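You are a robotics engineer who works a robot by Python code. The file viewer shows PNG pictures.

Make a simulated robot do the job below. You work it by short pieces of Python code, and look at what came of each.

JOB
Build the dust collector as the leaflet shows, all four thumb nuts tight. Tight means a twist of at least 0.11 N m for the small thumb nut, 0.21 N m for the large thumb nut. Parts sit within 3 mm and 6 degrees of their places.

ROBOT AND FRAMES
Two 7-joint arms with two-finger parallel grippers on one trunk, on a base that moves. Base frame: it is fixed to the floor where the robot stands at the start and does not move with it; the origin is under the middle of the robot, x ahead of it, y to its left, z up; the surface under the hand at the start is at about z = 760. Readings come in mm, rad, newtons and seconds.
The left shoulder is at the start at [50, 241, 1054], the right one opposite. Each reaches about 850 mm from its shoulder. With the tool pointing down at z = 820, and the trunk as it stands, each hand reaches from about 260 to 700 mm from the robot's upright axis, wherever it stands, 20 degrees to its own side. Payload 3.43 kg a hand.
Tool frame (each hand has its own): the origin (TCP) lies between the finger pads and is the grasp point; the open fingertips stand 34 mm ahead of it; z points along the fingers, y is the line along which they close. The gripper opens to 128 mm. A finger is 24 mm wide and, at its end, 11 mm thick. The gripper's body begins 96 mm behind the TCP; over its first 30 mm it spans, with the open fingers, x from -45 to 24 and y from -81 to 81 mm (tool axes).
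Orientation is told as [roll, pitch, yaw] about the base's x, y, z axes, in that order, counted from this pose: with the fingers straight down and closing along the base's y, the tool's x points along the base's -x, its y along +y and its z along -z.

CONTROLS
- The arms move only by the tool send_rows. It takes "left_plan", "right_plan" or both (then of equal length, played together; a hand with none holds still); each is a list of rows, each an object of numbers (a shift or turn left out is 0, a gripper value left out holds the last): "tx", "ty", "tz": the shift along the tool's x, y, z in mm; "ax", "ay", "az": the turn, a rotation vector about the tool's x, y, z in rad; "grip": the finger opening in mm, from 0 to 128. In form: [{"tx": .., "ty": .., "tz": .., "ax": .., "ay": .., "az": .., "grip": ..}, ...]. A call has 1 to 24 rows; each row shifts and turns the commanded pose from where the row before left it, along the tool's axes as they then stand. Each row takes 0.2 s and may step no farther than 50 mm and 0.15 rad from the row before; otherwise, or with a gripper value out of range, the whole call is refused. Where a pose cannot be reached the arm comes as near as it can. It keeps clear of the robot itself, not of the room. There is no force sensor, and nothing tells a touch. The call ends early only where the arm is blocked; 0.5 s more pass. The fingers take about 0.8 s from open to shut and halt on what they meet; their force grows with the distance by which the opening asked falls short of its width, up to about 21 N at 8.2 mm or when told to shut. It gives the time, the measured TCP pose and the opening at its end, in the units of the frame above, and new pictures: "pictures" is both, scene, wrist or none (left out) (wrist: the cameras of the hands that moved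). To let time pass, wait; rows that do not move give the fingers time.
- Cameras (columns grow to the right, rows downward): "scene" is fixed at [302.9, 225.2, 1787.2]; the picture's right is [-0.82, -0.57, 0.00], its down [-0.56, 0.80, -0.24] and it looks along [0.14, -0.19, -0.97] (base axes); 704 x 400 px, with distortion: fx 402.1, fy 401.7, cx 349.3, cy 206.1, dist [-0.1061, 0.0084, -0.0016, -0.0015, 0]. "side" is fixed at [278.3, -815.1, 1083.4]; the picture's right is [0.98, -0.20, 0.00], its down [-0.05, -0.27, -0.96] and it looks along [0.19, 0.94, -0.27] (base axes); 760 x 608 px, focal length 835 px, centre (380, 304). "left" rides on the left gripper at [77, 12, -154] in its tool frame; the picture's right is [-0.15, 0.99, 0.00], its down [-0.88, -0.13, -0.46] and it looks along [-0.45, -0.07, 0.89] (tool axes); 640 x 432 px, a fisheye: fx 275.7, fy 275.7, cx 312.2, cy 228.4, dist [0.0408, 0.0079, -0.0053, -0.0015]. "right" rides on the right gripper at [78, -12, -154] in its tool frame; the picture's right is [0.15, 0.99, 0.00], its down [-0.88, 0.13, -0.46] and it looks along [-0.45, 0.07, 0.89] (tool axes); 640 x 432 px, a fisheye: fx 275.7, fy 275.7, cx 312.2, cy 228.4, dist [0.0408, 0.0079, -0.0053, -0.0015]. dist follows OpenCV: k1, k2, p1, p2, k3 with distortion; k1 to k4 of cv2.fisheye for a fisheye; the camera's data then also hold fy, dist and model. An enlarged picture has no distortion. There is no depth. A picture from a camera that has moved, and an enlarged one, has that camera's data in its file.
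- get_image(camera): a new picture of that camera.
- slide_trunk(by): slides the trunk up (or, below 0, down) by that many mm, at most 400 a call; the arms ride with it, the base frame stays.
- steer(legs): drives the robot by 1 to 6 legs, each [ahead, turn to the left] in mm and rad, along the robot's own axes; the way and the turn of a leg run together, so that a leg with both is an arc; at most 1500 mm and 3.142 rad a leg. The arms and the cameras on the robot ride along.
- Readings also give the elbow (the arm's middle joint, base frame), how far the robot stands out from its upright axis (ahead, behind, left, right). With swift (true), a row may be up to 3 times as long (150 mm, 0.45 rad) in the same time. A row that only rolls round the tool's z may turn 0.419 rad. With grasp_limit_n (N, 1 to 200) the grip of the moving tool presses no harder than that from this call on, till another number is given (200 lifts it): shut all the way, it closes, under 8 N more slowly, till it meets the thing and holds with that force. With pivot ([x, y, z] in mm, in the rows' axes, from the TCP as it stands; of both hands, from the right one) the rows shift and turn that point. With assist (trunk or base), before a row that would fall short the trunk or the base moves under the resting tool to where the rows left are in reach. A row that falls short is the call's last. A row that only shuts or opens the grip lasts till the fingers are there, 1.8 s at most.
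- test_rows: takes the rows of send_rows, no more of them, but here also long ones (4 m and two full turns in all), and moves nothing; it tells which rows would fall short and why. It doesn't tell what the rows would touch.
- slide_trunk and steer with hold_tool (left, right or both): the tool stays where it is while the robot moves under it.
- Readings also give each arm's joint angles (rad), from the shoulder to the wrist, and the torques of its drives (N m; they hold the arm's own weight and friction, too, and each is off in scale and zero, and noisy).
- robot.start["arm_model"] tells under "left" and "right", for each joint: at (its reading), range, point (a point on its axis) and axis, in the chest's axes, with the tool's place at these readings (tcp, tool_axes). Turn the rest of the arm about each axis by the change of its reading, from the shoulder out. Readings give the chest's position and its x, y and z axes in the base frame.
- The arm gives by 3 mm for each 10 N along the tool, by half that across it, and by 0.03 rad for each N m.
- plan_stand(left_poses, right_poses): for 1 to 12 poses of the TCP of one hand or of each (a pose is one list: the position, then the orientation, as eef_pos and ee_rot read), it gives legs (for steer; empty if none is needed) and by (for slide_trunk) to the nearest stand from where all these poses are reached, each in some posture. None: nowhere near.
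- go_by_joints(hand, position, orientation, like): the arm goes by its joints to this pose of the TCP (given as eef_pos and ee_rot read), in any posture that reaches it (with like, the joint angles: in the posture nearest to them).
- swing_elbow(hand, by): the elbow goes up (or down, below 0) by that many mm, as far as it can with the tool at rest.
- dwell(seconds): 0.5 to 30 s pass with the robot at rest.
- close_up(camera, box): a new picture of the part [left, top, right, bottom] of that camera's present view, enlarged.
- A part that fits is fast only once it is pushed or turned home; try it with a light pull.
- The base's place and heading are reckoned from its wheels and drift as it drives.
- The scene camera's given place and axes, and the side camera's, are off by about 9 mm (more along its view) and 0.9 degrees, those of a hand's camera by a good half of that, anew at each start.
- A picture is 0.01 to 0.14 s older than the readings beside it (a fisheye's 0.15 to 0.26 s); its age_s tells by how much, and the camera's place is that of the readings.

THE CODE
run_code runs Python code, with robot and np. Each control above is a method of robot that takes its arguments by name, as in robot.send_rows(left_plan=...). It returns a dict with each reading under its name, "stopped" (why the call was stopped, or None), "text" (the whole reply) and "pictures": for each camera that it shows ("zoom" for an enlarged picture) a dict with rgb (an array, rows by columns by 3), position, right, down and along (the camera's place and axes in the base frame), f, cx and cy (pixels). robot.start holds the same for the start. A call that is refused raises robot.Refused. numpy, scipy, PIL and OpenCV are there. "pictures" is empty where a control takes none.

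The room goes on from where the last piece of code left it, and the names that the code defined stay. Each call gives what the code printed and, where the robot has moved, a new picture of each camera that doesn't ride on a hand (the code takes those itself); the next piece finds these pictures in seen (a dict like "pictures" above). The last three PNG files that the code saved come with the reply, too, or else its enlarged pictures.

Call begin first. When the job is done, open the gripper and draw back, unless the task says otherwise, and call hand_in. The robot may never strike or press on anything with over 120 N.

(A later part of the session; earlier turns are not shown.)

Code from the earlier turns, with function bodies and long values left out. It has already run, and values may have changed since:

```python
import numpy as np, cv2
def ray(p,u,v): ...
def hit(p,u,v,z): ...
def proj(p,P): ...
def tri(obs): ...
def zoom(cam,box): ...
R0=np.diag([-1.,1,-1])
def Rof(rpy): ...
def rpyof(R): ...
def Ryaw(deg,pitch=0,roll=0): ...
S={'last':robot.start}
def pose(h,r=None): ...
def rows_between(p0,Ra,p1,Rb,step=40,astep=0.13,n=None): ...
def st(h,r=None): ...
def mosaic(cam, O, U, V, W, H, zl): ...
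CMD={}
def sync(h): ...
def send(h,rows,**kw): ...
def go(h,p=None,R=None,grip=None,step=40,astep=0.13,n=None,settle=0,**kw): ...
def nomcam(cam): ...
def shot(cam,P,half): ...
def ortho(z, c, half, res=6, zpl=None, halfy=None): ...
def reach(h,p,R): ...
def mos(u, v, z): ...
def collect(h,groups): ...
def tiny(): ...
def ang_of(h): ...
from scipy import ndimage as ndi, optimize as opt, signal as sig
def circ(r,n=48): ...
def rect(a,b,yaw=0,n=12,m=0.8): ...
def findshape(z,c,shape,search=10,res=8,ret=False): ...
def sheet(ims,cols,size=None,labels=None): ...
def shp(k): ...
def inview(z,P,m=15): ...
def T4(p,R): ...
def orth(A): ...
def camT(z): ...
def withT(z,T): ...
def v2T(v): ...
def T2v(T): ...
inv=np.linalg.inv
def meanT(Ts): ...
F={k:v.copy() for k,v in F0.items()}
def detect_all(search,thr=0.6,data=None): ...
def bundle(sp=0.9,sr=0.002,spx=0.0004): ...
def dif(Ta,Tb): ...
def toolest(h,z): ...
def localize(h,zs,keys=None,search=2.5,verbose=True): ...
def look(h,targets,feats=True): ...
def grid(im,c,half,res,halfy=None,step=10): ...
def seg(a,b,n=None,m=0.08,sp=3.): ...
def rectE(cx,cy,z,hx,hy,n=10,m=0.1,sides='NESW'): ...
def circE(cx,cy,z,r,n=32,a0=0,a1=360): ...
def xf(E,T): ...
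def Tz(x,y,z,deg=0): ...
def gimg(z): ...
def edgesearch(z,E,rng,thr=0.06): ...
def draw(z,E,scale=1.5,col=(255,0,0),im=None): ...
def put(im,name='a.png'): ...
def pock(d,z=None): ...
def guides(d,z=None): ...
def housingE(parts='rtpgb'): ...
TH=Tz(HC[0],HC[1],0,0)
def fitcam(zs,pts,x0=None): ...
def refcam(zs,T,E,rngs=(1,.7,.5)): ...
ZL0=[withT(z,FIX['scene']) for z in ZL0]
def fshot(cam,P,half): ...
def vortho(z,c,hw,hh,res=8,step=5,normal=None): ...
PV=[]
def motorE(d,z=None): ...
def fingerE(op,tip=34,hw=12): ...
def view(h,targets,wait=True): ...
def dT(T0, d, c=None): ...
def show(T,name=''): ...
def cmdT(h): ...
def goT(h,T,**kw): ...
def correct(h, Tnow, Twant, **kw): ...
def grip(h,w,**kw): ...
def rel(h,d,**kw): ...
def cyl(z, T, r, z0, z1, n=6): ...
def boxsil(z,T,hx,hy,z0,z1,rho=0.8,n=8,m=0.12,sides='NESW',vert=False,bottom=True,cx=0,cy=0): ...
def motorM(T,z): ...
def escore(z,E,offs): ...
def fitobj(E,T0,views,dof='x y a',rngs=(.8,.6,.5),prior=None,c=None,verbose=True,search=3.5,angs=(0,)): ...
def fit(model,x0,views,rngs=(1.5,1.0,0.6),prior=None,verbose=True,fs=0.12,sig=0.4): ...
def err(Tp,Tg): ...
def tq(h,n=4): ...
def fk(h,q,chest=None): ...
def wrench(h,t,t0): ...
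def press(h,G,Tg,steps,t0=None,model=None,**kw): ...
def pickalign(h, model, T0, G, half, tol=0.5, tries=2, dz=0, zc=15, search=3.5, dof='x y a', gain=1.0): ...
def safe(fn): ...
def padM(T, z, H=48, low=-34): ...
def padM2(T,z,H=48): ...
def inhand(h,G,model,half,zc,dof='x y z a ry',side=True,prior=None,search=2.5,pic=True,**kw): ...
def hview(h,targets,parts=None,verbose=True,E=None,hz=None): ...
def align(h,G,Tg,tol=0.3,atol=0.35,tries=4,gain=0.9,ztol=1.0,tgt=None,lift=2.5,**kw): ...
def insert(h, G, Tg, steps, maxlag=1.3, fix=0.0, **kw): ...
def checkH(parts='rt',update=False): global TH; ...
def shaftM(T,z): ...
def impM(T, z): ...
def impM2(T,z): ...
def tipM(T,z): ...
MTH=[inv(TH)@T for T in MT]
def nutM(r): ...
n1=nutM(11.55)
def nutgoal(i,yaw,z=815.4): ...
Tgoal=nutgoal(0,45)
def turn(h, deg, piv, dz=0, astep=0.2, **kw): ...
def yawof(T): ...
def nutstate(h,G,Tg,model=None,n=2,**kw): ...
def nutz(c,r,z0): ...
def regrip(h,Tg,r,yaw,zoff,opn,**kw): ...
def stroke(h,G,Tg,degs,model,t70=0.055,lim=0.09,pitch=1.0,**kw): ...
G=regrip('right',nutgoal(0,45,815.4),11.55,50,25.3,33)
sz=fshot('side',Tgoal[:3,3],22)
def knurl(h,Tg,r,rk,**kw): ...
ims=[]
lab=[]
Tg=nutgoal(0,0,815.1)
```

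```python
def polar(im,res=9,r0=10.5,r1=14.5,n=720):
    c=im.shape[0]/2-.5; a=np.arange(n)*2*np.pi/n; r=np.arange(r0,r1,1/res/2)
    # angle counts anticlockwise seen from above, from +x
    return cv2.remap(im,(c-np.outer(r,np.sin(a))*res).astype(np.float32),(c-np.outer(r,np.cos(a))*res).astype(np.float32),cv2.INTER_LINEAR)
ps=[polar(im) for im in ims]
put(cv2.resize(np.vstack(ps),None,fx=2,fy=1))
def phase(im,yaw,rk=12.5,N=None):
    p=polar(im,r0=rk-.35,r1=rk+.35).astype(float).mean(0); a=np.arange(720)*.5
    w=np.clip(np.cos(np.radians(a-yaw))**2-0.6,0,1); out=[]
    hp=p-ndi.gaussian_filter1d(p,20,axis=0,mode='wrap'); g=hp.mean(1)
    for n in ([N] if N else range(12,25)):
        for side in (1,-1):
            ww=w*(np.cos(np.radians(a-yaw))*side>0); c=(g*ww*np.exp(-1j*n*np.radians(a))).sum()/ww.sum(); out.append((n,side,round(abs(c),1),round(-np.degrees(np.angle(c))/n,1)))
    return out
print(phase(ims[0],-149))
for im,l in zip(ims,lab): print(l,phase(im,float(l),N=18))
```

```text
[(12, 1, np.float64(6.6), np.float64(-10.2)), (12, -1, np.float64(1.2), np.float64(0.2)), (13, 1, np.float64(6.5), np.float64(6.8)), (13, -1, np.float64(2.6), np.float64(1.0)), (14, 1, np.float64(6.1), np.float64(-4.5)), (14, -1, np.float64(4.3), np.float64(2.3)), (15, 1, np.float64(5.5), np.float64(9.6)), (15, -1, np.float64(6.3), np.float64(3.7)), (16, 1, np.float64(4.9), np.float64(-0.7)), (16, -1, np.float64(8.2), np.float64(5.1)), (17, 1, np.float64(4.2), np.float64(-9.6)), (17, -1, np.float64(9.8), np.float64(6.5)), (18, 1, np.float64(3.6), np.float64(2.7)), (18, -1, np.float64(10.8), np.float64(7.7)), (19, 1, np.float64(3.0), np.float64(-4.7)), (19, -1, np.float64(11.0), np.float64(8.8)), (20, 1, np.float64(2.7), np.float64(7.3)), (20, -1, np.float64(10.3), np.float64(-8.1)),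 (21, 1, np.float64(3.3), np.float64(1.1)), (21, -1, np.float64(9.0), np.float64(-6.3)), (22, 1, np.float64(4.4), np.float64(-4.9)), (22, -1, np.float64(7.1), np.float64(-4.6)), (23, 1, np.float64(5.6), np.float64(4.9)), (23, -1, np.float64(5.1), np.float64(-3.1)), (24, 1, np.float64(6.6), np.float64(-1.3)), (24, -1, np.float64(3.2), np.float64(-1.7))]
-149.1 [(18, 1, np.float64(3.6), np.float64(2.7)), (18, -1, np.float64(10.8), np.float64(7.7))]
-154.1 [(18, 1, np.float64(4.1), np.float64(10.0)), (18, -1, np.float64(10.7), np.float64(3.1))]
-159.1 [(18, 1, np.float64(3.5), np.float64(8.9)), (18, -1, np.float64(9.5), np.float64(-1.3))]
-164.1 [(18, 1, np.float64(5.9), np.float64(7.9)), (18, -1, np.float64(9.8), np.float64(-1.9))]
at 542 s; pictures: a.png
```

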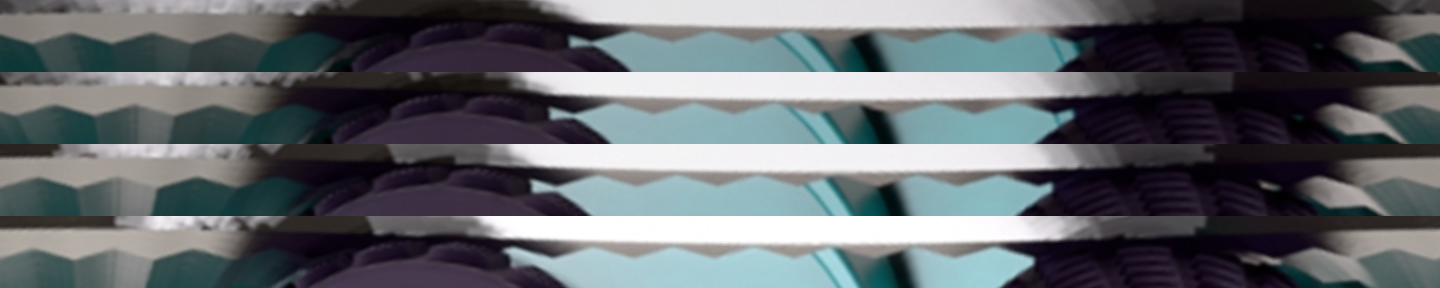

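```python
def tighten(h,G,Tg,r,rk,degs,N=18,**kw):
    ps=[]; 
    im,Tn=knurl(h,Tg,r,rk+.5,**kw); ph=phase(im,yawof(S['Tt']),rk,N)[1][3]; ps.append(polar(im,r0=rk-1.5,r1=rk+1.5)); per=360/N
    for d in degs:
        rr=turn(h,d,G[:3,3]); S['cyaw']-=d; t1=rr[h+'_joint torques'][6]; t=tq(h,2)[6]
        im,Tn=knurl(h,Tg,r,rk+.5,**kw); o=phase(im,yawof(S['Tt']),rk,N)[1]; dp=((ph-o[3])+per/4)%per-per/4; ph=o[3]; ps.append(polar(im,r0=rk-1.5,r1=rk+1.5))
        print('yaw',S['cyaw'],'nut turned %.1f of %g (amp %.0f)'%(dp,d,o[2]),'t7 end',t1,'rest',round(t,3),'yawlag',round((yawof(S['Tt'])-yawof(cmdT(h))+180)%360-180,2),'open',S['last'][h+'_opening'],np.round((inv(S['Tt'])@Tn)[:2,3],2))
    put(cv2.resize(np.vstack(ps),None,fx=1.6,fy=.8))
tighten('right',G,Tg,11.55,12.5,[7]*8)
```

```text
yaw -172 nut turned 0.5 of 7 (amp 11) t7 end 0.22 rest 0.1 yawlag 0.7 open 23.8 [-0.84  0.12]
yaw -179 nut turned 0.7 of 7 (amp 8) t7 end 0.23 rest 0.115 yawlag 0.64 open 24.0 [-0.92  0.11]
yaw -186 nut turned 0.2 of 7 (amp 7) t7 end 0.21 rest 0.065 yawlag 0.64 open 23.9 [-0.42  0.1 ]
yaw -193 nut turned -0.3 of 7 (amp 7) t7 end 0.18 rest 0.09 yawlag 0.5 open 24.1 [-0.49  0.12]
yaw -200 nut turned 0.2 of 7 (amp 6) t7 end 0.21 rest 0.06 yawlag 0.54 open 23.6 [-0.89  0.08]
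yaw -207 nut turned -0.3 of 7 (amp 5) t7 end 0.11 rest 0.09 yawlag 0.62 open 23.2 [-0.73  0.09]
yaw -214 nut turned 2.0 of 7 (amp 6) t7 end 0.25 rest 0.13 yawlag 0.5 open 23.1 [-1.14  0.09]
yaw -221 nut turned 3.2 of 7 (amp 3) t7 end 0.23 rest 0.155 yawlag 0.54 open 23.6 [-0.42  0.1 ]
at 559 s; pictures: scene, side, a.png
```

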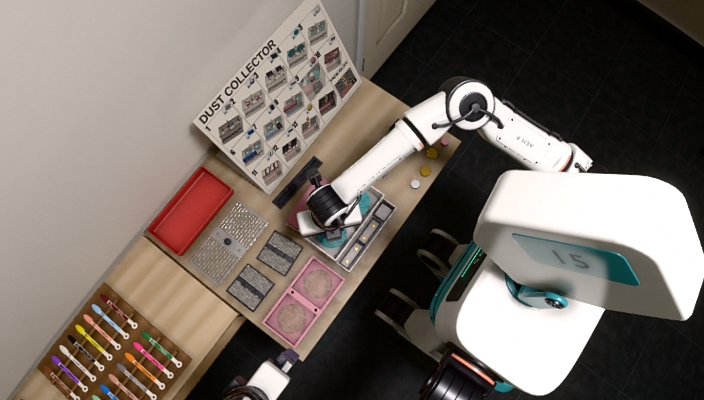

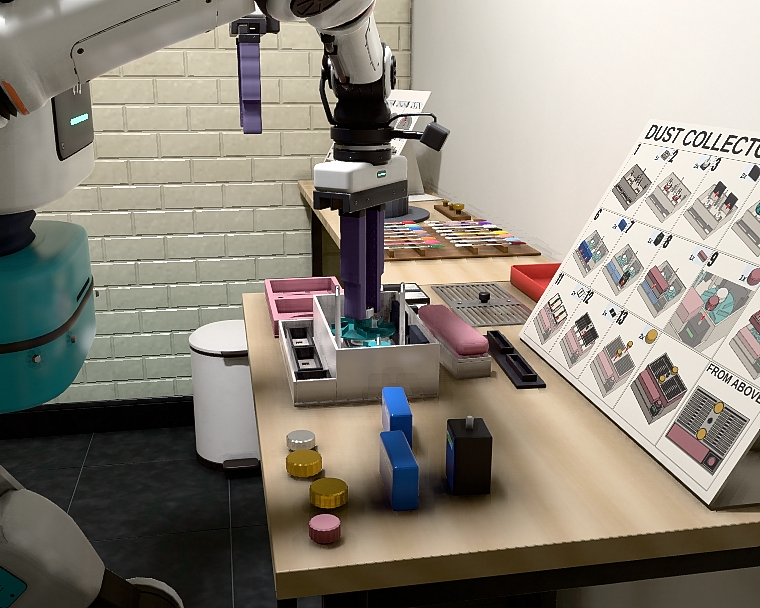

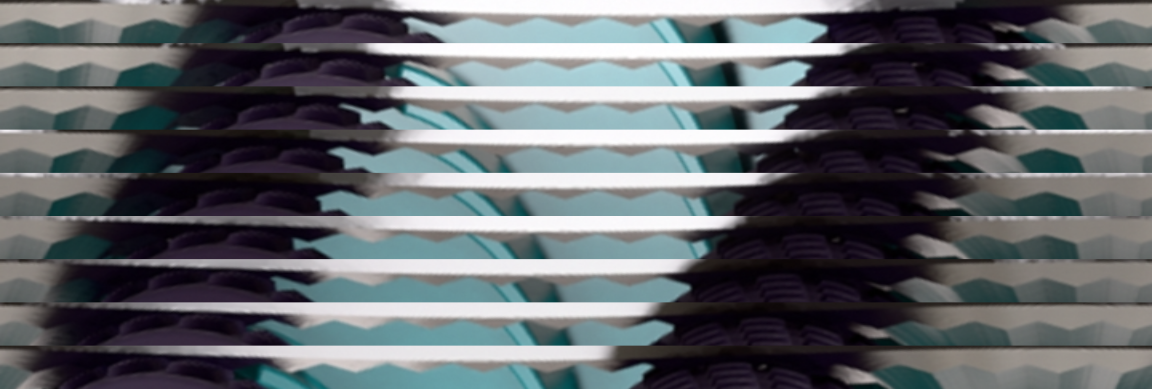

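```python
tighten('right',G,Tg,11.55,12.5,[7]*7)
print(nutz(Tgoal[:3,3],11.55,815.1))
grip('right',34)
turn('right',-80,[0,0,0]); S['cyaw']+=80
b=[]
for k in range(10):
    rr=turn('right',7,[0,0,0]); S['cyaw']-=7; b.append(rr['right_joint torques'][6])
print('free',b,np.mean(b[1:]))
```

```text
yaw -228 nut turned 4.4 of 7 (amp 3) t7 end 0.27 rest 0.175 yawlag 0.45 open 23.6 [-0.75  0.1 ]
yaw -235 nut turned -0.2 of 7 (amp 2) t7 end 0.31 rest 0.155 yawlag 0.55 open 24.0 [-0.55  0.11]
yaw -242 nut turned 2.7 of 7 (amp 4) t7 end 0.18 rest 0.1 yawlag 0.48 open 24.2 [-0.2   0.11]
yaw -249 nut turned 0.1 of 7 (amp 3) t7 end 0.18 rest 0.12 yawlag 0.78 open 24.1 [-0.06  0.11]
yaw -256 nut turned -2.8 of 7 (amp 2) t7 end 0.12 rest 0.07 yawlag 0.56 open 23.4 [-0.72  0.14]
yaw -263 nut turned -2.8 of 7 (amp 3) t7 end 0.22 rest 0.08 yawlag 0.71 open 23.3 [-0.69  0.15]
yaw -270 nut turned -0.5 of 7 (amp 5) t7 end 0.3 rest 0.135 yawlag 0.72 open 23.7 [-0.68  0.14]
(array([427.41,  96.93, 815.56]), (54, 0.9629629629629629))
free [0.15, 0.11, 0.04, 0.16, 0.1, 0.04, 0.06, 0.04, 0.09, 0.16] 0.08888888888888889
at 583 s; pictures: scene, side, a.png
```

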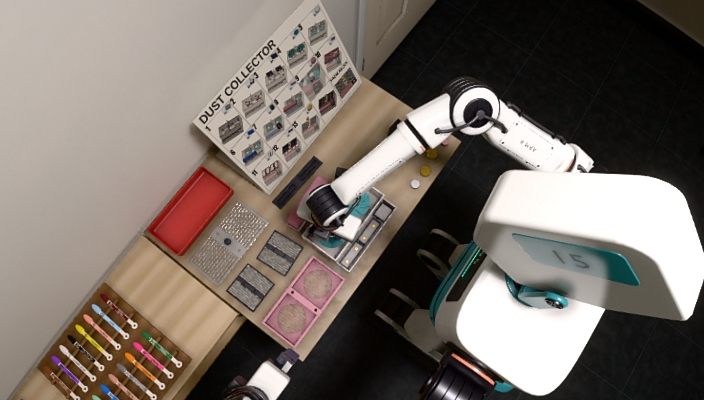

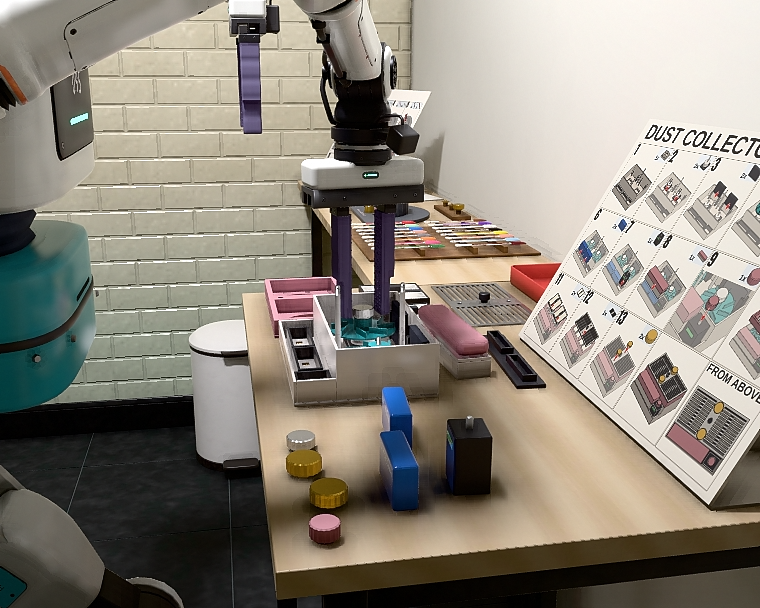

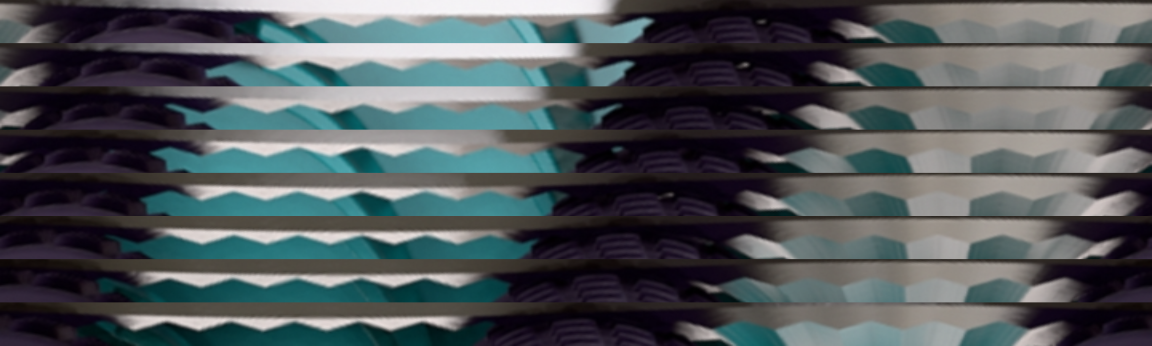

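```python
rel('right',[0,0,30],step=10); rel('right',[0,0,45])
print(nutz(Tgoal[:3,3],11.55,815.3))
turn('right',S['cyaw'],[0,0,0]); S['cyaw']=0
go('right',[507,55,910],Ryaw(0),grip=100)
vs=checkH(update=True)
MT=[TH@T for T in MTH]
v=hview('right',[(MT[0][:3,3]+[0,0,40],45),(MT[1][:3,3]+[0,0,40],22)])
def resync(h,rot=True):
    T=S['Tt']; CMD[h]=(T[:3,3].copy(),T[:3,:3].copy() if rot else CMD[h][1])
resync('right',rot=False)
Tn=fitobj(n1,nutgoal(0,0,815.3),[v[0],fshot('side',MT[0][:3,3]+[0,0,50],20)],'x y z',search=1); print('nut 1',np.round(err(Tn,TH@Tz(0,50,815.3)),2))
T=fitobj(tipM,MT[1],[v[1]],'x y',search=1.0,rngs=(.4,.3)); print('tip 2',np.round(err(T,MT[1]),2)); MTH[1]=inv(TH)@T
TN=Tz(*F['N2']); Gn=T4([0,0,24.6],R0)
go('right',[TN[0,3],TN[1,3],910],Ryaw(0),grip=38); go('right',[TN[0,3],TN[1,3],812],step=25)
v,Tp=pickalign('right',n1,TN,Gn,24,dz=16,tries=1,zc=0,dof='x y',gain=.8,search=2.5)
rel('right',[0,0,-16],step=5)
v,Tp=pickalign('right',n1,TN,Gn,24,tries=2,zc=0,dof='x y',gain=.6,tol=.5,search=2.5)
print(grip('right',0))
v=hview('right',[(TN[:3,3],24)]); Tp=fitobj(n1,TN,v[:1],'x y',search=2); G=inv(S['Tt'])@Tp; show(G,'in tool')
put(draw(v[0],xf(n1(Tp,0),Tp),.6))
```

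```text
(array([427.38,  96.93, 814.99]), (63, 0.9841269841269841))
housing moved [-0.01  0.05 -0.01] (511, 0.7847358121330724)
tool [507.78  53.5  914.34] [-0.07  0.46  0.4 ]
  reading err [-0.2  -0.35  0.04] cmd err [-0.78  1.5  -4.34] (315, 0.7365079365079366)
{'x': 0.13, 'y': 0.15, 'z': -0.23} n 122 inl 0.98
nut 1 [ 0.14  0.21 -0.23  0.    0.    0.07]
{'x': 0.05, 'y': -0.07} n 20 inl 1.0
tip 2 [0.05 0.13 0.   0.   0.   0.  ]
 pick err [-0.44 -0.87 -0.29  0.01  0.11  0.53] part [0.57 0.84 0.  ] 64 0.98
 pick err [ 0.69 -0.32 -0.69  0.08  0.14  0.47] part [0.77 0.68 0.  ] 64 0.98
 pick err [ 0.1  -0.31  0.13  0.    0.16  0.42] part [0.48 0.19 0.  ] 64 0.95
23.8
tool [ 331.76 -143.48  795.21] [-0.    0.16  0.43]
  reading err [-0.11 -0.4   0.82] cmd err [-0.34  0.36  0.74] (348, 0.6379310344827587)
{'x': -0.06, 'y': 0.03} n 61 inl 0.93
in tool [ 0.49  0.1  23.86] [-0.   -0.16  0.43]
at 601 s; pictures: scene, side, a.png
```

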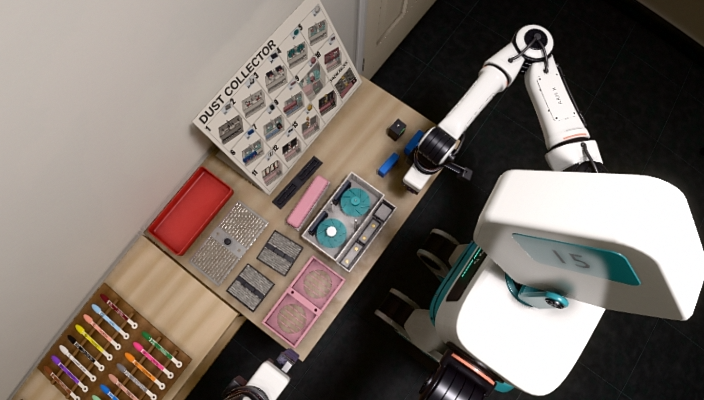

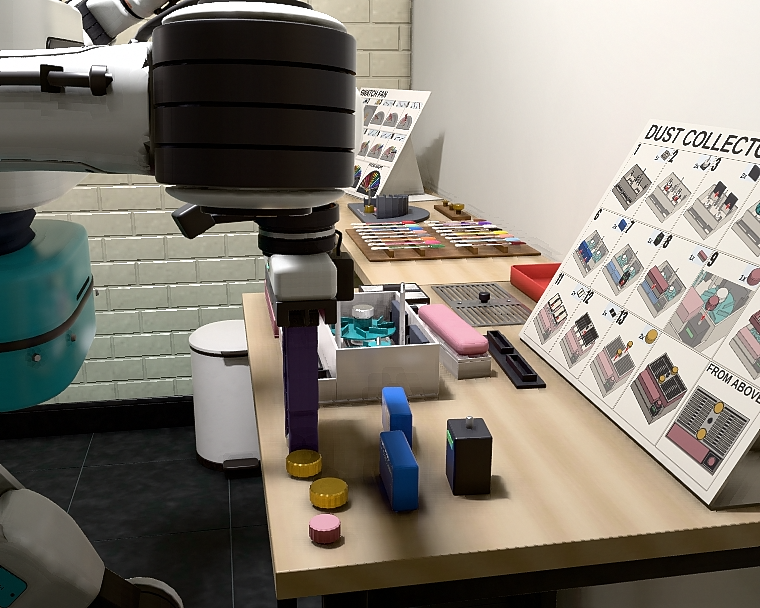

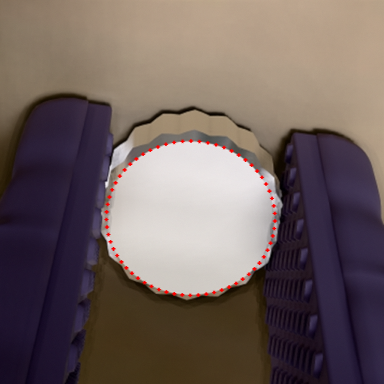

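```python
rel('right',[0,0,15],step=8); rel('right',[0,0,80])
Tgoal=nutgoal(1,50,815.0)
goT('right',dT(Tgoal,dict(z=55))@inv(G))
goT('right',dT(Tgoal,dict(z=17))@inv(G),step=15)
G=inhand('right',G,n1,24,0,dof='x y z',side=False,prior=dict(z=.5),pic=False); show(G)
v,e=align('right',G,dT(Tgoal,dict(z=11.5)),tol=.3,gain=.5,atol=.4,tries=5); st('right')
e,c=insert('right',G,Tgoal,[3,2,2,1.5,1.2],maxlag=1.4)
sz=fshot('side',Tgoal[:3,3],22)
put(vortho(sz,Tgoal[:3,3]+[0,0,-2],22,12,14,step=2))
```

```text
{'x': -0.05, 'y': -0.07, 'z': -0.06} n 63 inl 0.83
in hand change [ 0.05  0.03 -0.06  0.    0.    0.  ]
part [426.88  -4.12 831.07] [ 0.31  0.24 50.15]
 [ 0.43  0.08 23.91] [-0.   -0.16  0.43]
 err [ 0.02 -0.64  4.89  0.03  0.38  0.15] 370 0.72
 err [-0.04 -0.54  0.65 -0.05 -0.31  0.14] 367 0.7
 err [-0.37 -0.04 -0.11 -0.09 -0.33  0.14] 371 0.7
 err [0.25 0.42 0.37 0.03 0.15 0.19] 377 0.71
 err [-0.5  -0.24  0.43 -0.03  0.13  0.17] 371 0.7
 err [ 0.41  0.41  0.02 -0.01  0.18  0.2 ] 370 0.73
right t 615.0 pos [427.8  -2.7 851. ] rpy [ 0.1  0.2 50.6] open 23.8 q [ 1.68  0.23 -1.59  1.62 -1.46  1.58 -2.64] chest z 1049.9
err [ 0.45  0.38  8.56 -0.02  0.14  0.19] lag 0.04 F [ 3.2  2.6 -0.3] open 23.8 0.74
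err [ 0.49  0.45  7.08 -0.01  0.13  0.19] lag 0.55 F [1.4 1.7 0.5] open 23.8 0.71
err [0.52 0.43 4.59 0.02 0.14 0.2 ] lag 0.07 F [ 1.1  1.3 -0.4] open 23.8 0.75
err [ 0.1   0.12  3.26 -0.03  0.05  0.19] lag 0.24 F [ 0.2 -0.5  0.3] open 23.8 0.73
err [0.07 0.17 3.08 0.03 0.01 0.18] lag 1.25 F [2.2 2.6 2.9] open 23.8 0.73
at 624 s; pictures: scene, side, a.png
```

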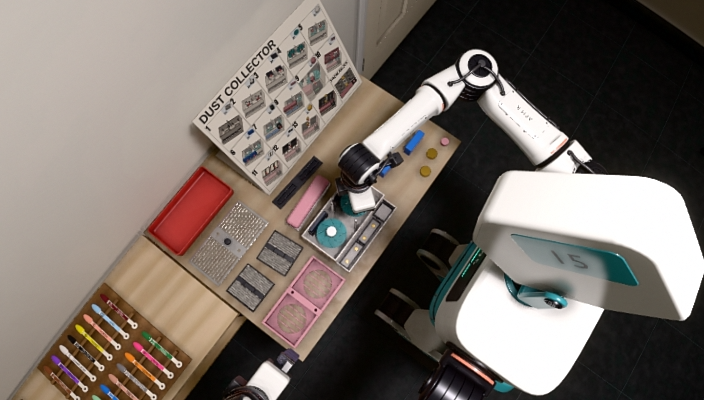

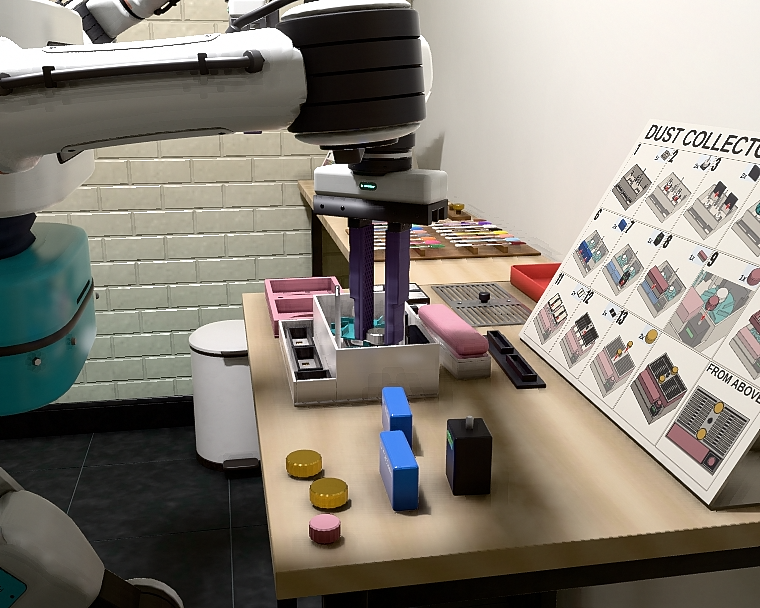

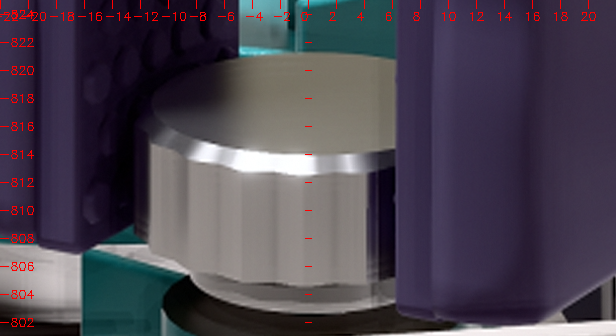

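```python
tiny()
S['cyaw']=50; zt=817.5
for k in range(3):
    hitt=stroke('right',G,Tgoal,[80,80,80,80],n1,t70=0.045,lim=0.08,pitch=.8)
    p,f=nutz(Tgoal[:3,3],11.55,zt-0.7); zt=p[2]; print('stroke',k,p,f)
    if hitt: break
    rel('right',[0,0,0.5],n=1)
    G=regrip('right',nutgoal(1,50,zt),11.55,50,24.5,33); rel('right',[0,0,-0.5],n=1)
```

```text
yaw -30 t7 0.05;  yaw -110 t7 0.04;  yaw -190 t7 0.05;  yaw -270 t7 0.03;
yaw 90.7 err [-0.04 -0.2   2.73] lag [-0.41 -1.09  1.75] yawlag 0.28 t7 0.055 q7 2.915 open 24.0 seen dxy [-0.01  0.02] 1.0
stroke 0 [427.19  -3.5  816.84] (51, 1.0)
  centre err [ 0.19  0.36 -0.34] nut [0.01 0.1 ] 0.91
  grip 24.2
  yaw -30 t7 0.025;  yaw -110 t7 0.01;  yaw -190 t7 0.035;  yaw -270 t7 -0.005;
yaw 90.9 err [-0.02  0.2   1.2 ] lag [-0.22 -1.01  1.18] yawlag 0.5 t7 0.03 q7 2.913 open 24.2 seen dxy [-0.12 -0.18] 0.98
stroke 1 [427.15  -3.5  816.08] (54, 0.9629629629629629)
  centre err [-0.49  0.88  0.27] nut [0.07 0.01] 0.85
  centre err [-0.08  0.38  0.43] nut [0.07 0.04] 0.87
  grip 23.8
  yaw -30 t7 0.045;  yaw -110 t7 0.0;  yaw -190 t7 0.05;  yaw -270 t7 0.045;
yaw 91.1 err [ 0.15 -0.05  0.37] lag [-0.22 -0.96  1.99] yawlag 0.69 t7 0.06 q7 2.902 open 23.8 seen dxy [-0.12  0.06] 1.0
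stroke 2 [427.36  -3.5  815.4 ] (50, 1.0)
  centre err [-0.31  0.59  1.79] nut [0.06 0.07] 0.86
  centre err [ 0.24 -0.19  0.48] nut [0.11 0.11] 0.86
  grip 23.9
at 706 s; pictures: scene, side, t.png
```

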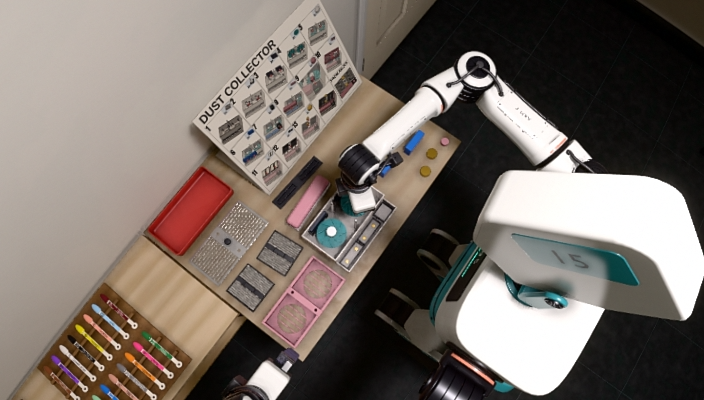

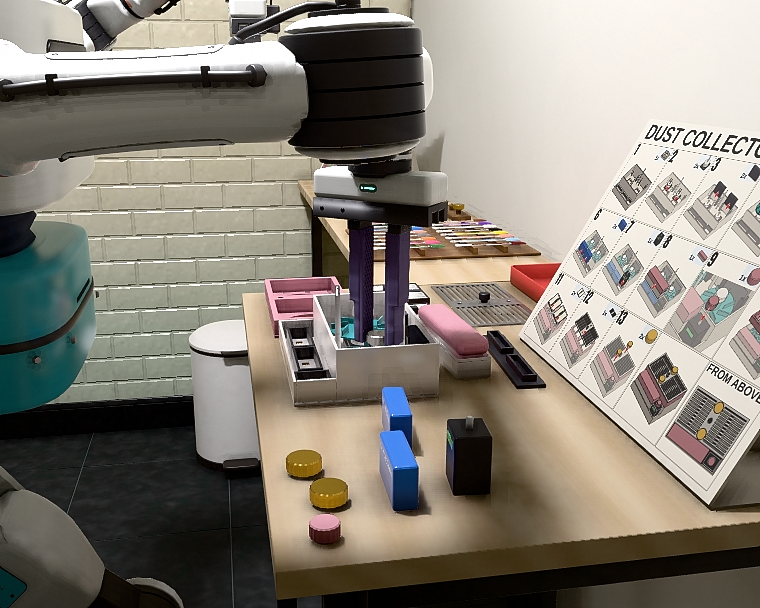

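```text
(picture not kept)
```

```python
def ramp(h,G,degs,pitch=.8):
    out=[]
    for d in degs:
        rr=turn(h,d,G[:3,3],dz=pitch*d/360); S['cyaw']-=d; out.append((S['cyaw'],rr[h+'_joint torques'][6],rr[h+'_opening']))
    print(' '.join('%d:%.2f/%.1f'%o for o in out)); return out
Tg=nutgoal(1,0,815.1)
o=ramp('right',G,[10]*23)
tighten('right',G,Tg,11.55,12.5,[7]*12)
print(nutz(Tgoal[:3,3],11.55,815.1))
```

```text
40:0.08/23.9 30:0.08/23.9 20:0.09/23.9 10:0.08/23.9 0:0.13/23.9 -10:0.13/23.9 -20:0.23/23.9 -30:0.19/23.9 -40:0.15/23.9 -50:0.17/23.9 -60:0.20/23.9 -70:0.12/23.9 -80:0.29/23.9 -90:0.23/23.9 -100:0.22/23.9 -110:0.28/23.9 -120:0.21/24.1 -130:0.17/24.3 -140:0.11/23.2 -150:0.24/23.4 -160:0.39/23.4 -170:0.24/24.1 -180:0.31/23.8
yaw -187 nut turned 0.1 of 7 (amp 9) t7 end 0.21 rest 0.12 yawlag 0.94 open 24.0 [-0.96  0.11]
yaw -194 nut turned 0.2 of 7 (amp 9) t7 end 0.17 rest 0.07 yawlag 0.81 open 23.7 [-1.07  0.12]
yaw -201 nut turned 0.4 of 7 (amp 8) t7 end 0.11 rest 0.115 yawlag 1.12 open 23.5 [-1.09  0.12]
yaw -208 nut turned -0.3 of 7 (amp 6) t7 end 0.17 rest 0.09 yawlag 0.95 open 23.0 [-1.06  0.14]
yaw -215 nut turned 1.3 of 7 (amp 7) t7 end 0.21 rest 0.155 yawlag 0.88 open 23.2 [-0.6   0.11]
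yaw -222 nut turned 3.3 of 7 (amp 6) t7 end 0.31 rest 0.15 yawlag 0.89 open 23.8 [-0.2   0.11]
yaw -229 nut turned 1.2 of 7 (amp 7) t7 end 0.3 rest 0.105 yawlag 0.88 open 24.1 [-0.51  0.13]
yaw -236 nut turned 0.2 of 7 (amp 6) t7 end 0.23 rest 0.13 yawlag 0.88 open 24.4 [-0.5   0.12]
yaw -243 nut turned 0.3 of 7 (amp 6) t7 end 0.19 rest 0.1 yawlag 0.87 open 23.9 [-0.25  0.09]
yaw -250 nut turned -0.3 of 7 (amp 4) t7 end 0.17 rest 0.035 yawlag 0.8 open 23.3 [-0.69  0.1 ]
yaw -257 nut turned -0.2 of 7 (amp 3) t7 end 0.22 rest 0.115 yawlag 1.12 open 23.2 [-0.81  0.14]
yaw -264 nut turned -0.8 of 7 (amp 3) t7 end 0.25 rest 0.12 yawlag 1.07 open 23.5 [-0.74  0.12]
(array([427.28,  -3.5 , 815.09]), (45, 0.8888888888888888))
at 748 s; pictures: scene, side, a.png
```

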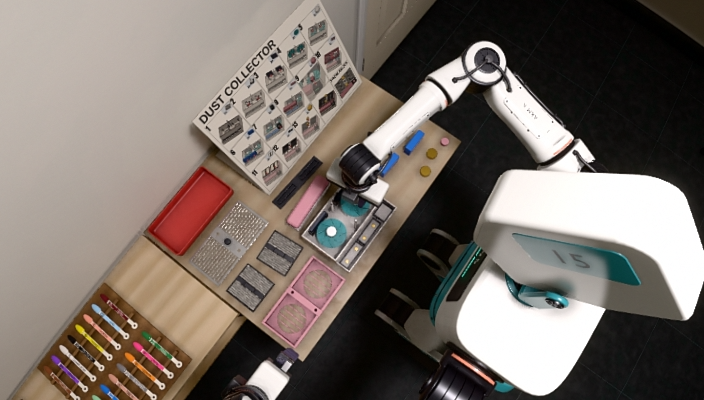

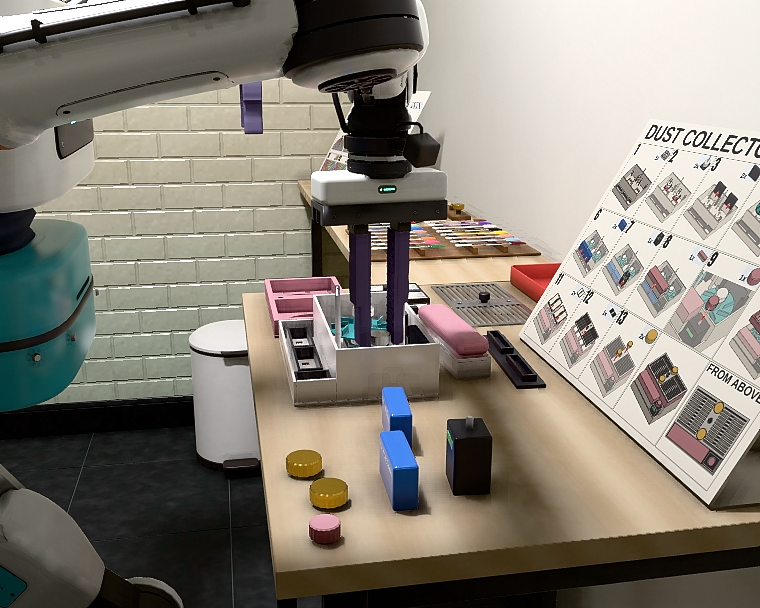

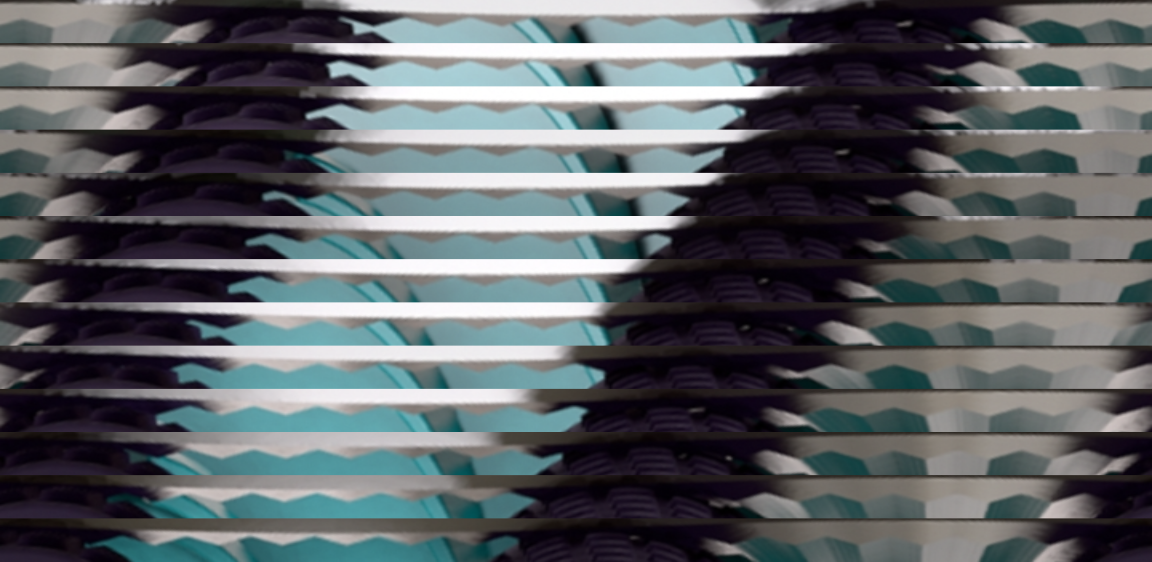

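```python
grip('right',34); rel('right',[0,0,30],step=10); rel('right',[0,0,45])
turn('right',S['cyaw'],[0,0,0]); S['cyaw']=0
go('right',[480,-150,915],Ryaw(0),grip=100)
print(nutz(Tgoal[:3,3],11.55,815.1))
vs=checkH(update=True)
v=hview('right',[([413,-141,785],48),([393,-235,785],48),([455,-235,795],42)]); resync('right')
def boxE(rho,z0,vlow=None):
    def f(d,z):
        T=Tz(d['x'],d['y'],0,d['a']); E=[boxsil(z,T,d['hx'],d['hy'],z0,d['z'],rho,n=10,bottom=False)]
        try: E.append(boxsil(z,T,d['hx'],d['hy'],z0+4,d['z']-3,rho,n=8,sides='',vert=True))
        except ValueError: pass
        return xf(np.vstack(E),T)
    return f
sb=fshot('side',[420,-200,785],62)
base=[z for z in ZL0 if inview(z,[420,-200,785])]+[sb]
bE=boxE(2,759.3)
B1=fit(bE,dict(x=418.3,y=-140,a=-5,hx=10,hy=33,z=795),[v[0],PV[0][3],PV[1][3]]+base,(2,1.5,1,.6))
B2=fit(bE,dict(B1,x=399,y=-234,a=-1.6),[v[1],PV[0][4],PV[1][4]]+base,(2.5,1.5,1,.6))
cE=boxE(1.5,759.3)
CT=fit(cE,dict(x=456,y=-233.5,a=-5.3,hx=15,hy=19,z=810),[v[2],PV[0][2],PV[1][2]]+base,(2.5,1.5,1,.6))
put(np.hstack([draw(sb,np.vstack([bE(B1,sb),bE(B2,sb),cE(CT,sb)]),1),draw(v[2],cE(CT,v[2]),.95)]))
```

```text
(array([427.17,  -3.5 , 815.05]), (60, 1.0))
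housing moved [-0.    0.   -0.02] (518, 0.7992277992277992)
tool [ 481.55 -150.37  916.88] [-0.    0.21  0.81]
  reading err [0.38 0.95 0.81] cmd err [-1.55  0.37 -1.88] (457, 0.6389496717724289)
{'x': 417.76, 'y': -140.87, 'a': -5.02, 'hx': 9.72, 'hy': 32.76, 'z': 797.07} n 249 inl 0.78
{'x': 399.1, 'y': -235.75, 'a': -1.66, 'hx': 9.83, 'hy': 32.67, 'z': 797.05} n 252 inl 0.8
{'x': 456.44, 'y': -235.06, 'a': -5.82, 'hx': 14.82, 'hy': 19.05, 'z': 808.95} n 243 inl 0.84
at 759 s; pictures: scene, side, a.png
```

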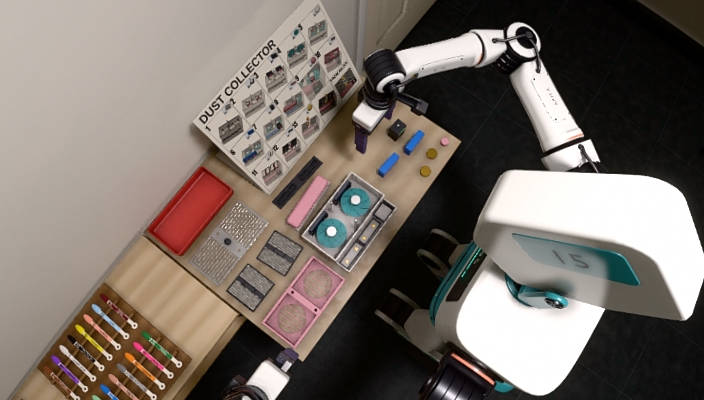

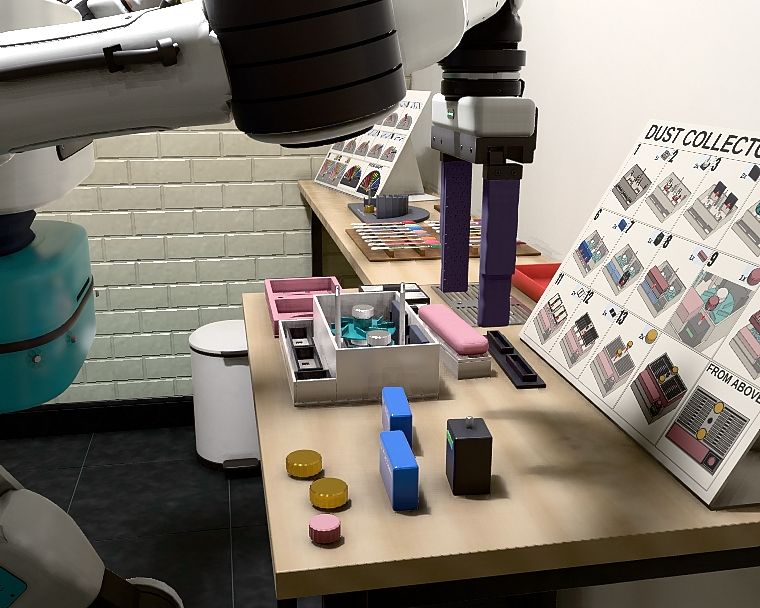

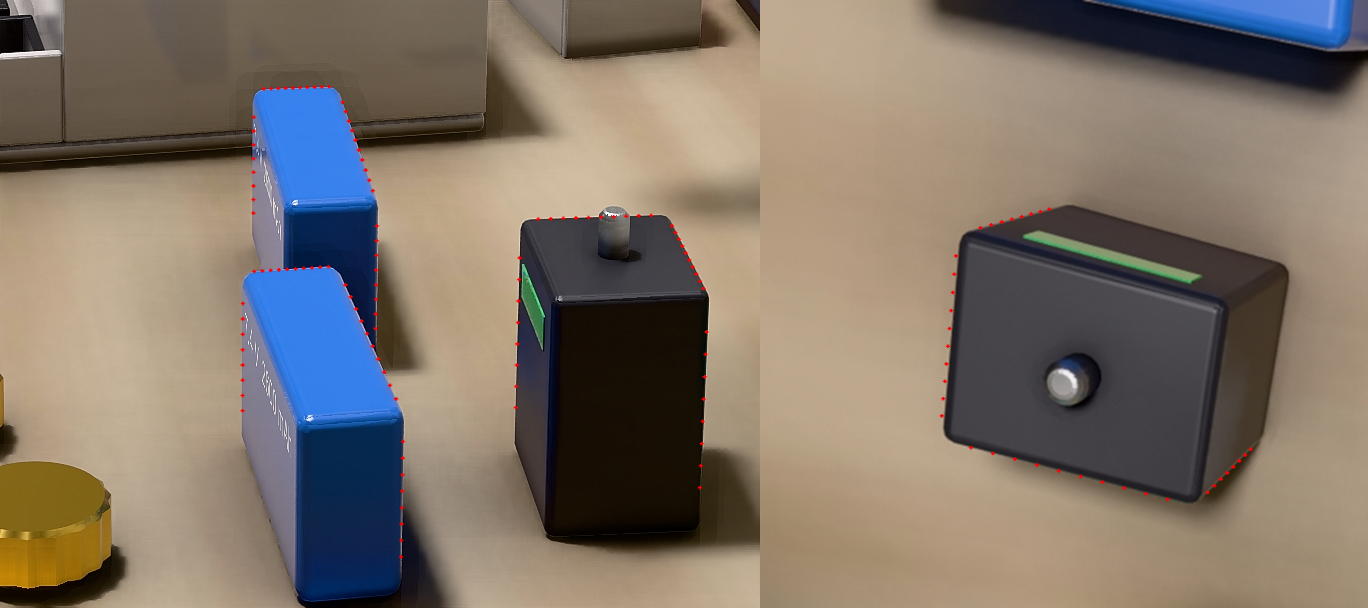

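```python
def boxM(hx,hy,H,rho,vtop=-12):
    def f(T,z):
        E=[boxsil(z,T,hx,hy,-H,0,rho,n=12)]
        try: E.append(boxsil(z,T,hx,hy,-H+4,vtop,rho,n=8,sides='',vert=True))
        except ValueError: pass
        return np.vstack(E)
    return f
def boxTop(hx,hy,H,rho):
    def f(T,z):
        E=[boxsil(z,T,hx,hy,-H,0,rho,n=12,bottom=False)]
        try: E.append(boxsil(z,T,hx,hy,-H+4,-4,rho,n=8,sides='',vert=True))
        except ValueError: pass
        return np.vstack(E)
    return f
batM=boxM(9.85,32.8,37,2); batT=boxTop(9.85,32.8,38,2)
def pick(h,T0,Gd,model,half,opn,zsafe=900,hover=16,zc=-10,dof='x y',hv=True,search=2.5):
    Tw=T0@inv(Gd)
    go(h,[Tw[0,3],Tw[1,3],zsafe],Tw[:3,:3],grip=opn); goT(h,dT(Tw,dict(z=hover)),step=25)
    v,Tp=pickalign(h,model,T0,Gd,half,dz=hover,tries=1,zc=zc,dof=dof,gain=.8,search=search)
    assert S['fit'][1]>0.5
    rel(h,[0,0,-hover],step=6)
    v,Tp=pickalign(h,model,T0,Gd,half,tries=2,zc=zc,dof=dof,gain=.6,tol=.6,search=search)
    print('grip',grip(h,0))
    v=hview(h,[(T0[:3,3]+[0,0,zc],half)],verbose=False) if hv else view(h,[(T0[:3,3]+[0,0,zc],half)])
    Tp=fitobj(model,T0,v[:1],'x y a',search=search,prior=dict(a=.5)); G=inv(S['Tt'])@Tp; print('vs plan',np.round(err(S['Tt']@G,S['Tt']@Gd),2))
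    return G
TB=Tz(B1['x'],B1['y'],797.05,B1['a'])
G=pick('right',TB,T4([0,0,22],R0),batT,48,80,hover=17)
rel('right',[0,0,15],step=8); rel('right',[0,0,60])
Tgoal=TH@Tz(-71.9,-12.5,803.1)
go('right',[355,-100,895],Ryaw(0)); goT('right',dT(Tgoal,dict(z=70))@inv(G)); goT('right',dT(Tgoal,dict(z=30))@inv(G),step=15)
G=inhand('right',G,batM,50,-15,dof='x y z a ry rx')
```

```text
pick err [ 0.24  0.66  1.71 -0.07 -0.02  0.29] part [ 0.05 -0.38  0.  ] 52 0.94
 pick err [ 0.74 -0.43  2.06 -0.14 -0.02  0.38] part [0.39 0.99 0.  ] 52 0.69
 pick err [-0.27 -0.8   1.4  -0.1  -0.05  0.35] part [1.08 0.18 0.  ] 52 0.85
 pick err [ 0.3   0.65  1.18 -0.09  0.04  0.32] part [-0.47  0.13  0.  ] 52 0.83
 pick err [-0.23 -0.27  1.92 -0.1   0.05  0.38] part [1.02 0.69 0.  ] 52 0.85
grip 65.6
{'x': 0.2, 'y': 0.04, 'a': 0.11} n 51 inl 0.86
vs plan [ 0.06  0.21 -1.63  0.07 -0.04  0.12]
{'x': 0.23, 'y': -0.05, 'z': 0.25, 'a': 0.06, 'ry': 0.53, 'rx': 0.11} n 103 inl 0.92
in hand change [-0.07 -0.15  0.25  0.11  0.53  0.06]
part [355.16  34.54 833.25] [0.04 0.72 0.08]
at 773 s; pictures: scene, side, a.png
```

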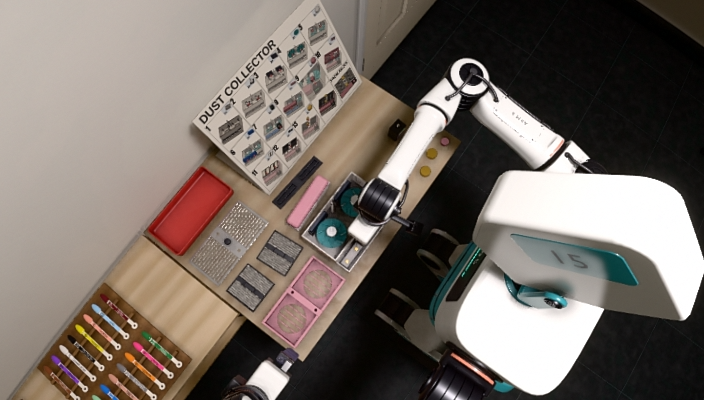

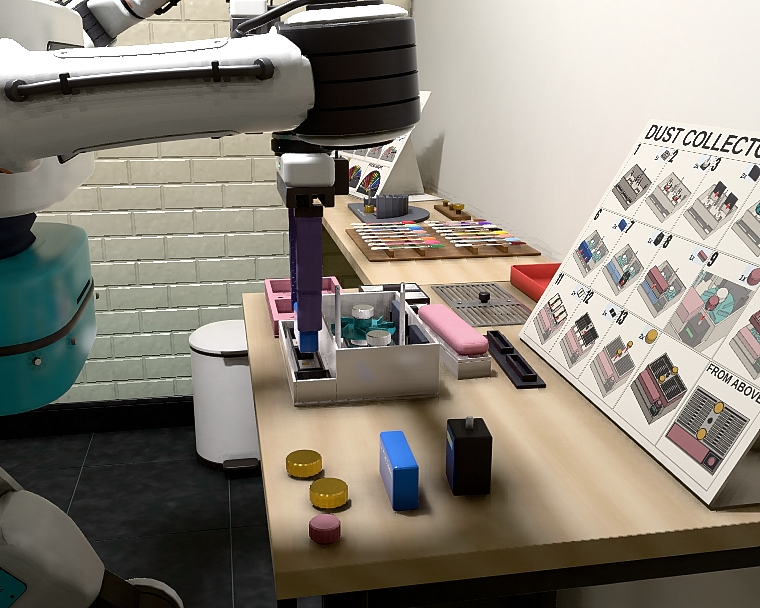

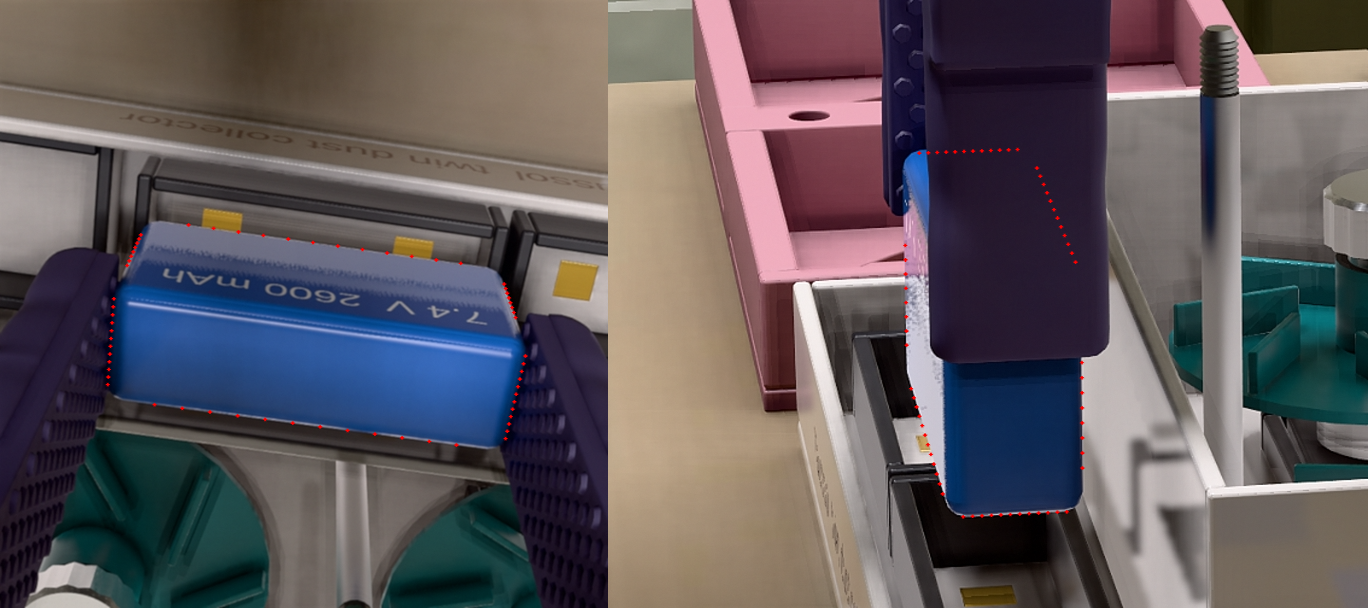

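```python
tiny()
Gb=G@Tz(0,0,-38); Tgb=Tgoal@Tz(0,0,-38)
correct('right',S['Tt'],dT(Tgb,dict(z=21))@inv(Gb),step=5)
v,e=align('right',Gb,dT(Tgb,dict(z=17.5)),tol=.3,gain=.5,tries=5)
e,c=insert('right',Gb,Tgb,[3,2.5,3],maxlag=1.5)
if not c: e,c=insert('right',Gb,Tgb,[4,3,2,2],maxlag=1.8,fix=.4)
```

```text
err [-0.54  0.17  4.14 -0.13 -0.01  0.17] 247 0.74
 err [ 0.33 -0.77  0.55 -0.13 -0.03  0.16] 247 0.68
 err [-0.14  0.13  0.43 -0.11 -0.01  0.15] 247 0.72
err [ 0.    0.17 15.44 -0.13 -0.    0.17] lag 0.5 F [0.9 1.8 0.2] open 65.6 0.72
err [ 0.24  0.04 12.57 -0.08  0.08  0.15] lag 0.13 F [1.  3.5 0.8] open 65.6 0.69
err [ 0.28  0.11 10.42 -0.14 -0.04  0.15] lag 0.98 F [2.6 0.3 3.3] open 65.6 0.71
err [ 0.28  0.06  6.31 -0.13  0.01  0.13] lag 0.88 F [0.3 0.1 1. ] open 65.6 0.68
err [ 0.3   0.03  5.1  -0.1  -0.04  0.16] lag 2.67 F [-0.8 -1.2  5. ] open 65.6 0.7
contact
at 788 s; pictures: scene, side, t.png
```

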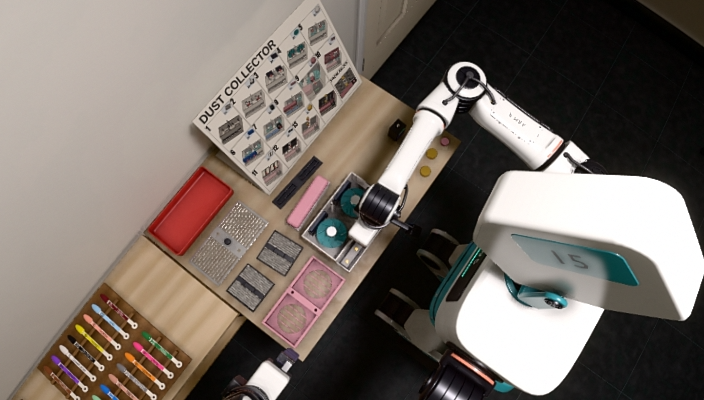

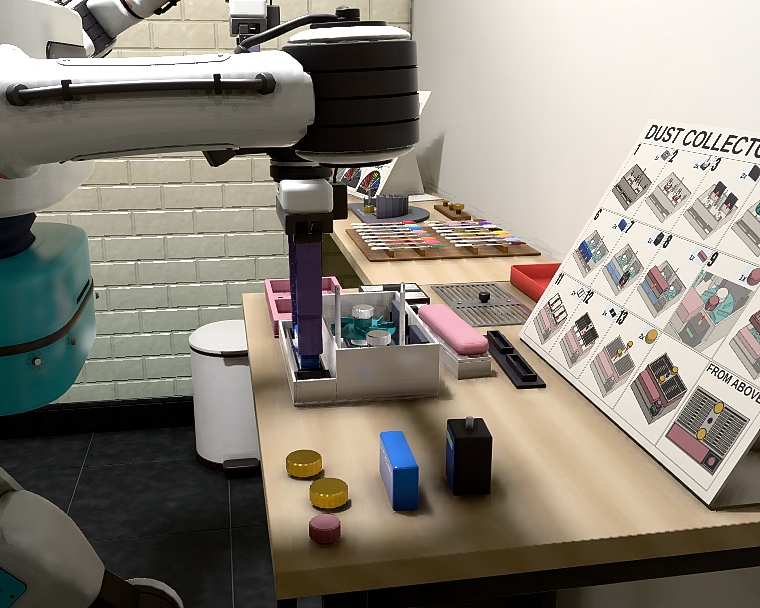

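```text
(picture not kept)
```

```python
tiny()
rel('right',[0,0,2.5],n=2); t0=tq('right',3)
v=press('right',Gb,Tgb,[3.5,1.5,1.5,1.5],t0=t0)
```

```text
err [ 0.3   0.07  4.66 -0.11 -0.04  0.18] lag [0.13 0.55 4.47] F [0.7 0.1 7.5] open 65.6
err [ 0.29  0.1   4.55 -0.14 -0.04  0.15] lag [0.11 0.61 5.86] F [-0.3 -1.   8. ] open 65.6
err [ 0.28  0.05  2.38 -0.11  0.01  0.16] lag [0.16 0.53 5.19] F [-0.5 -1.1  7.8] open 65.6
err [0.33 0.02 1.27 0.07 0.01 0.22] lag [0.21 0.32 5.58] F [-1.3  0.9  7.1] open 65.6
at 799 s; pictures: scene, side, t.png
```

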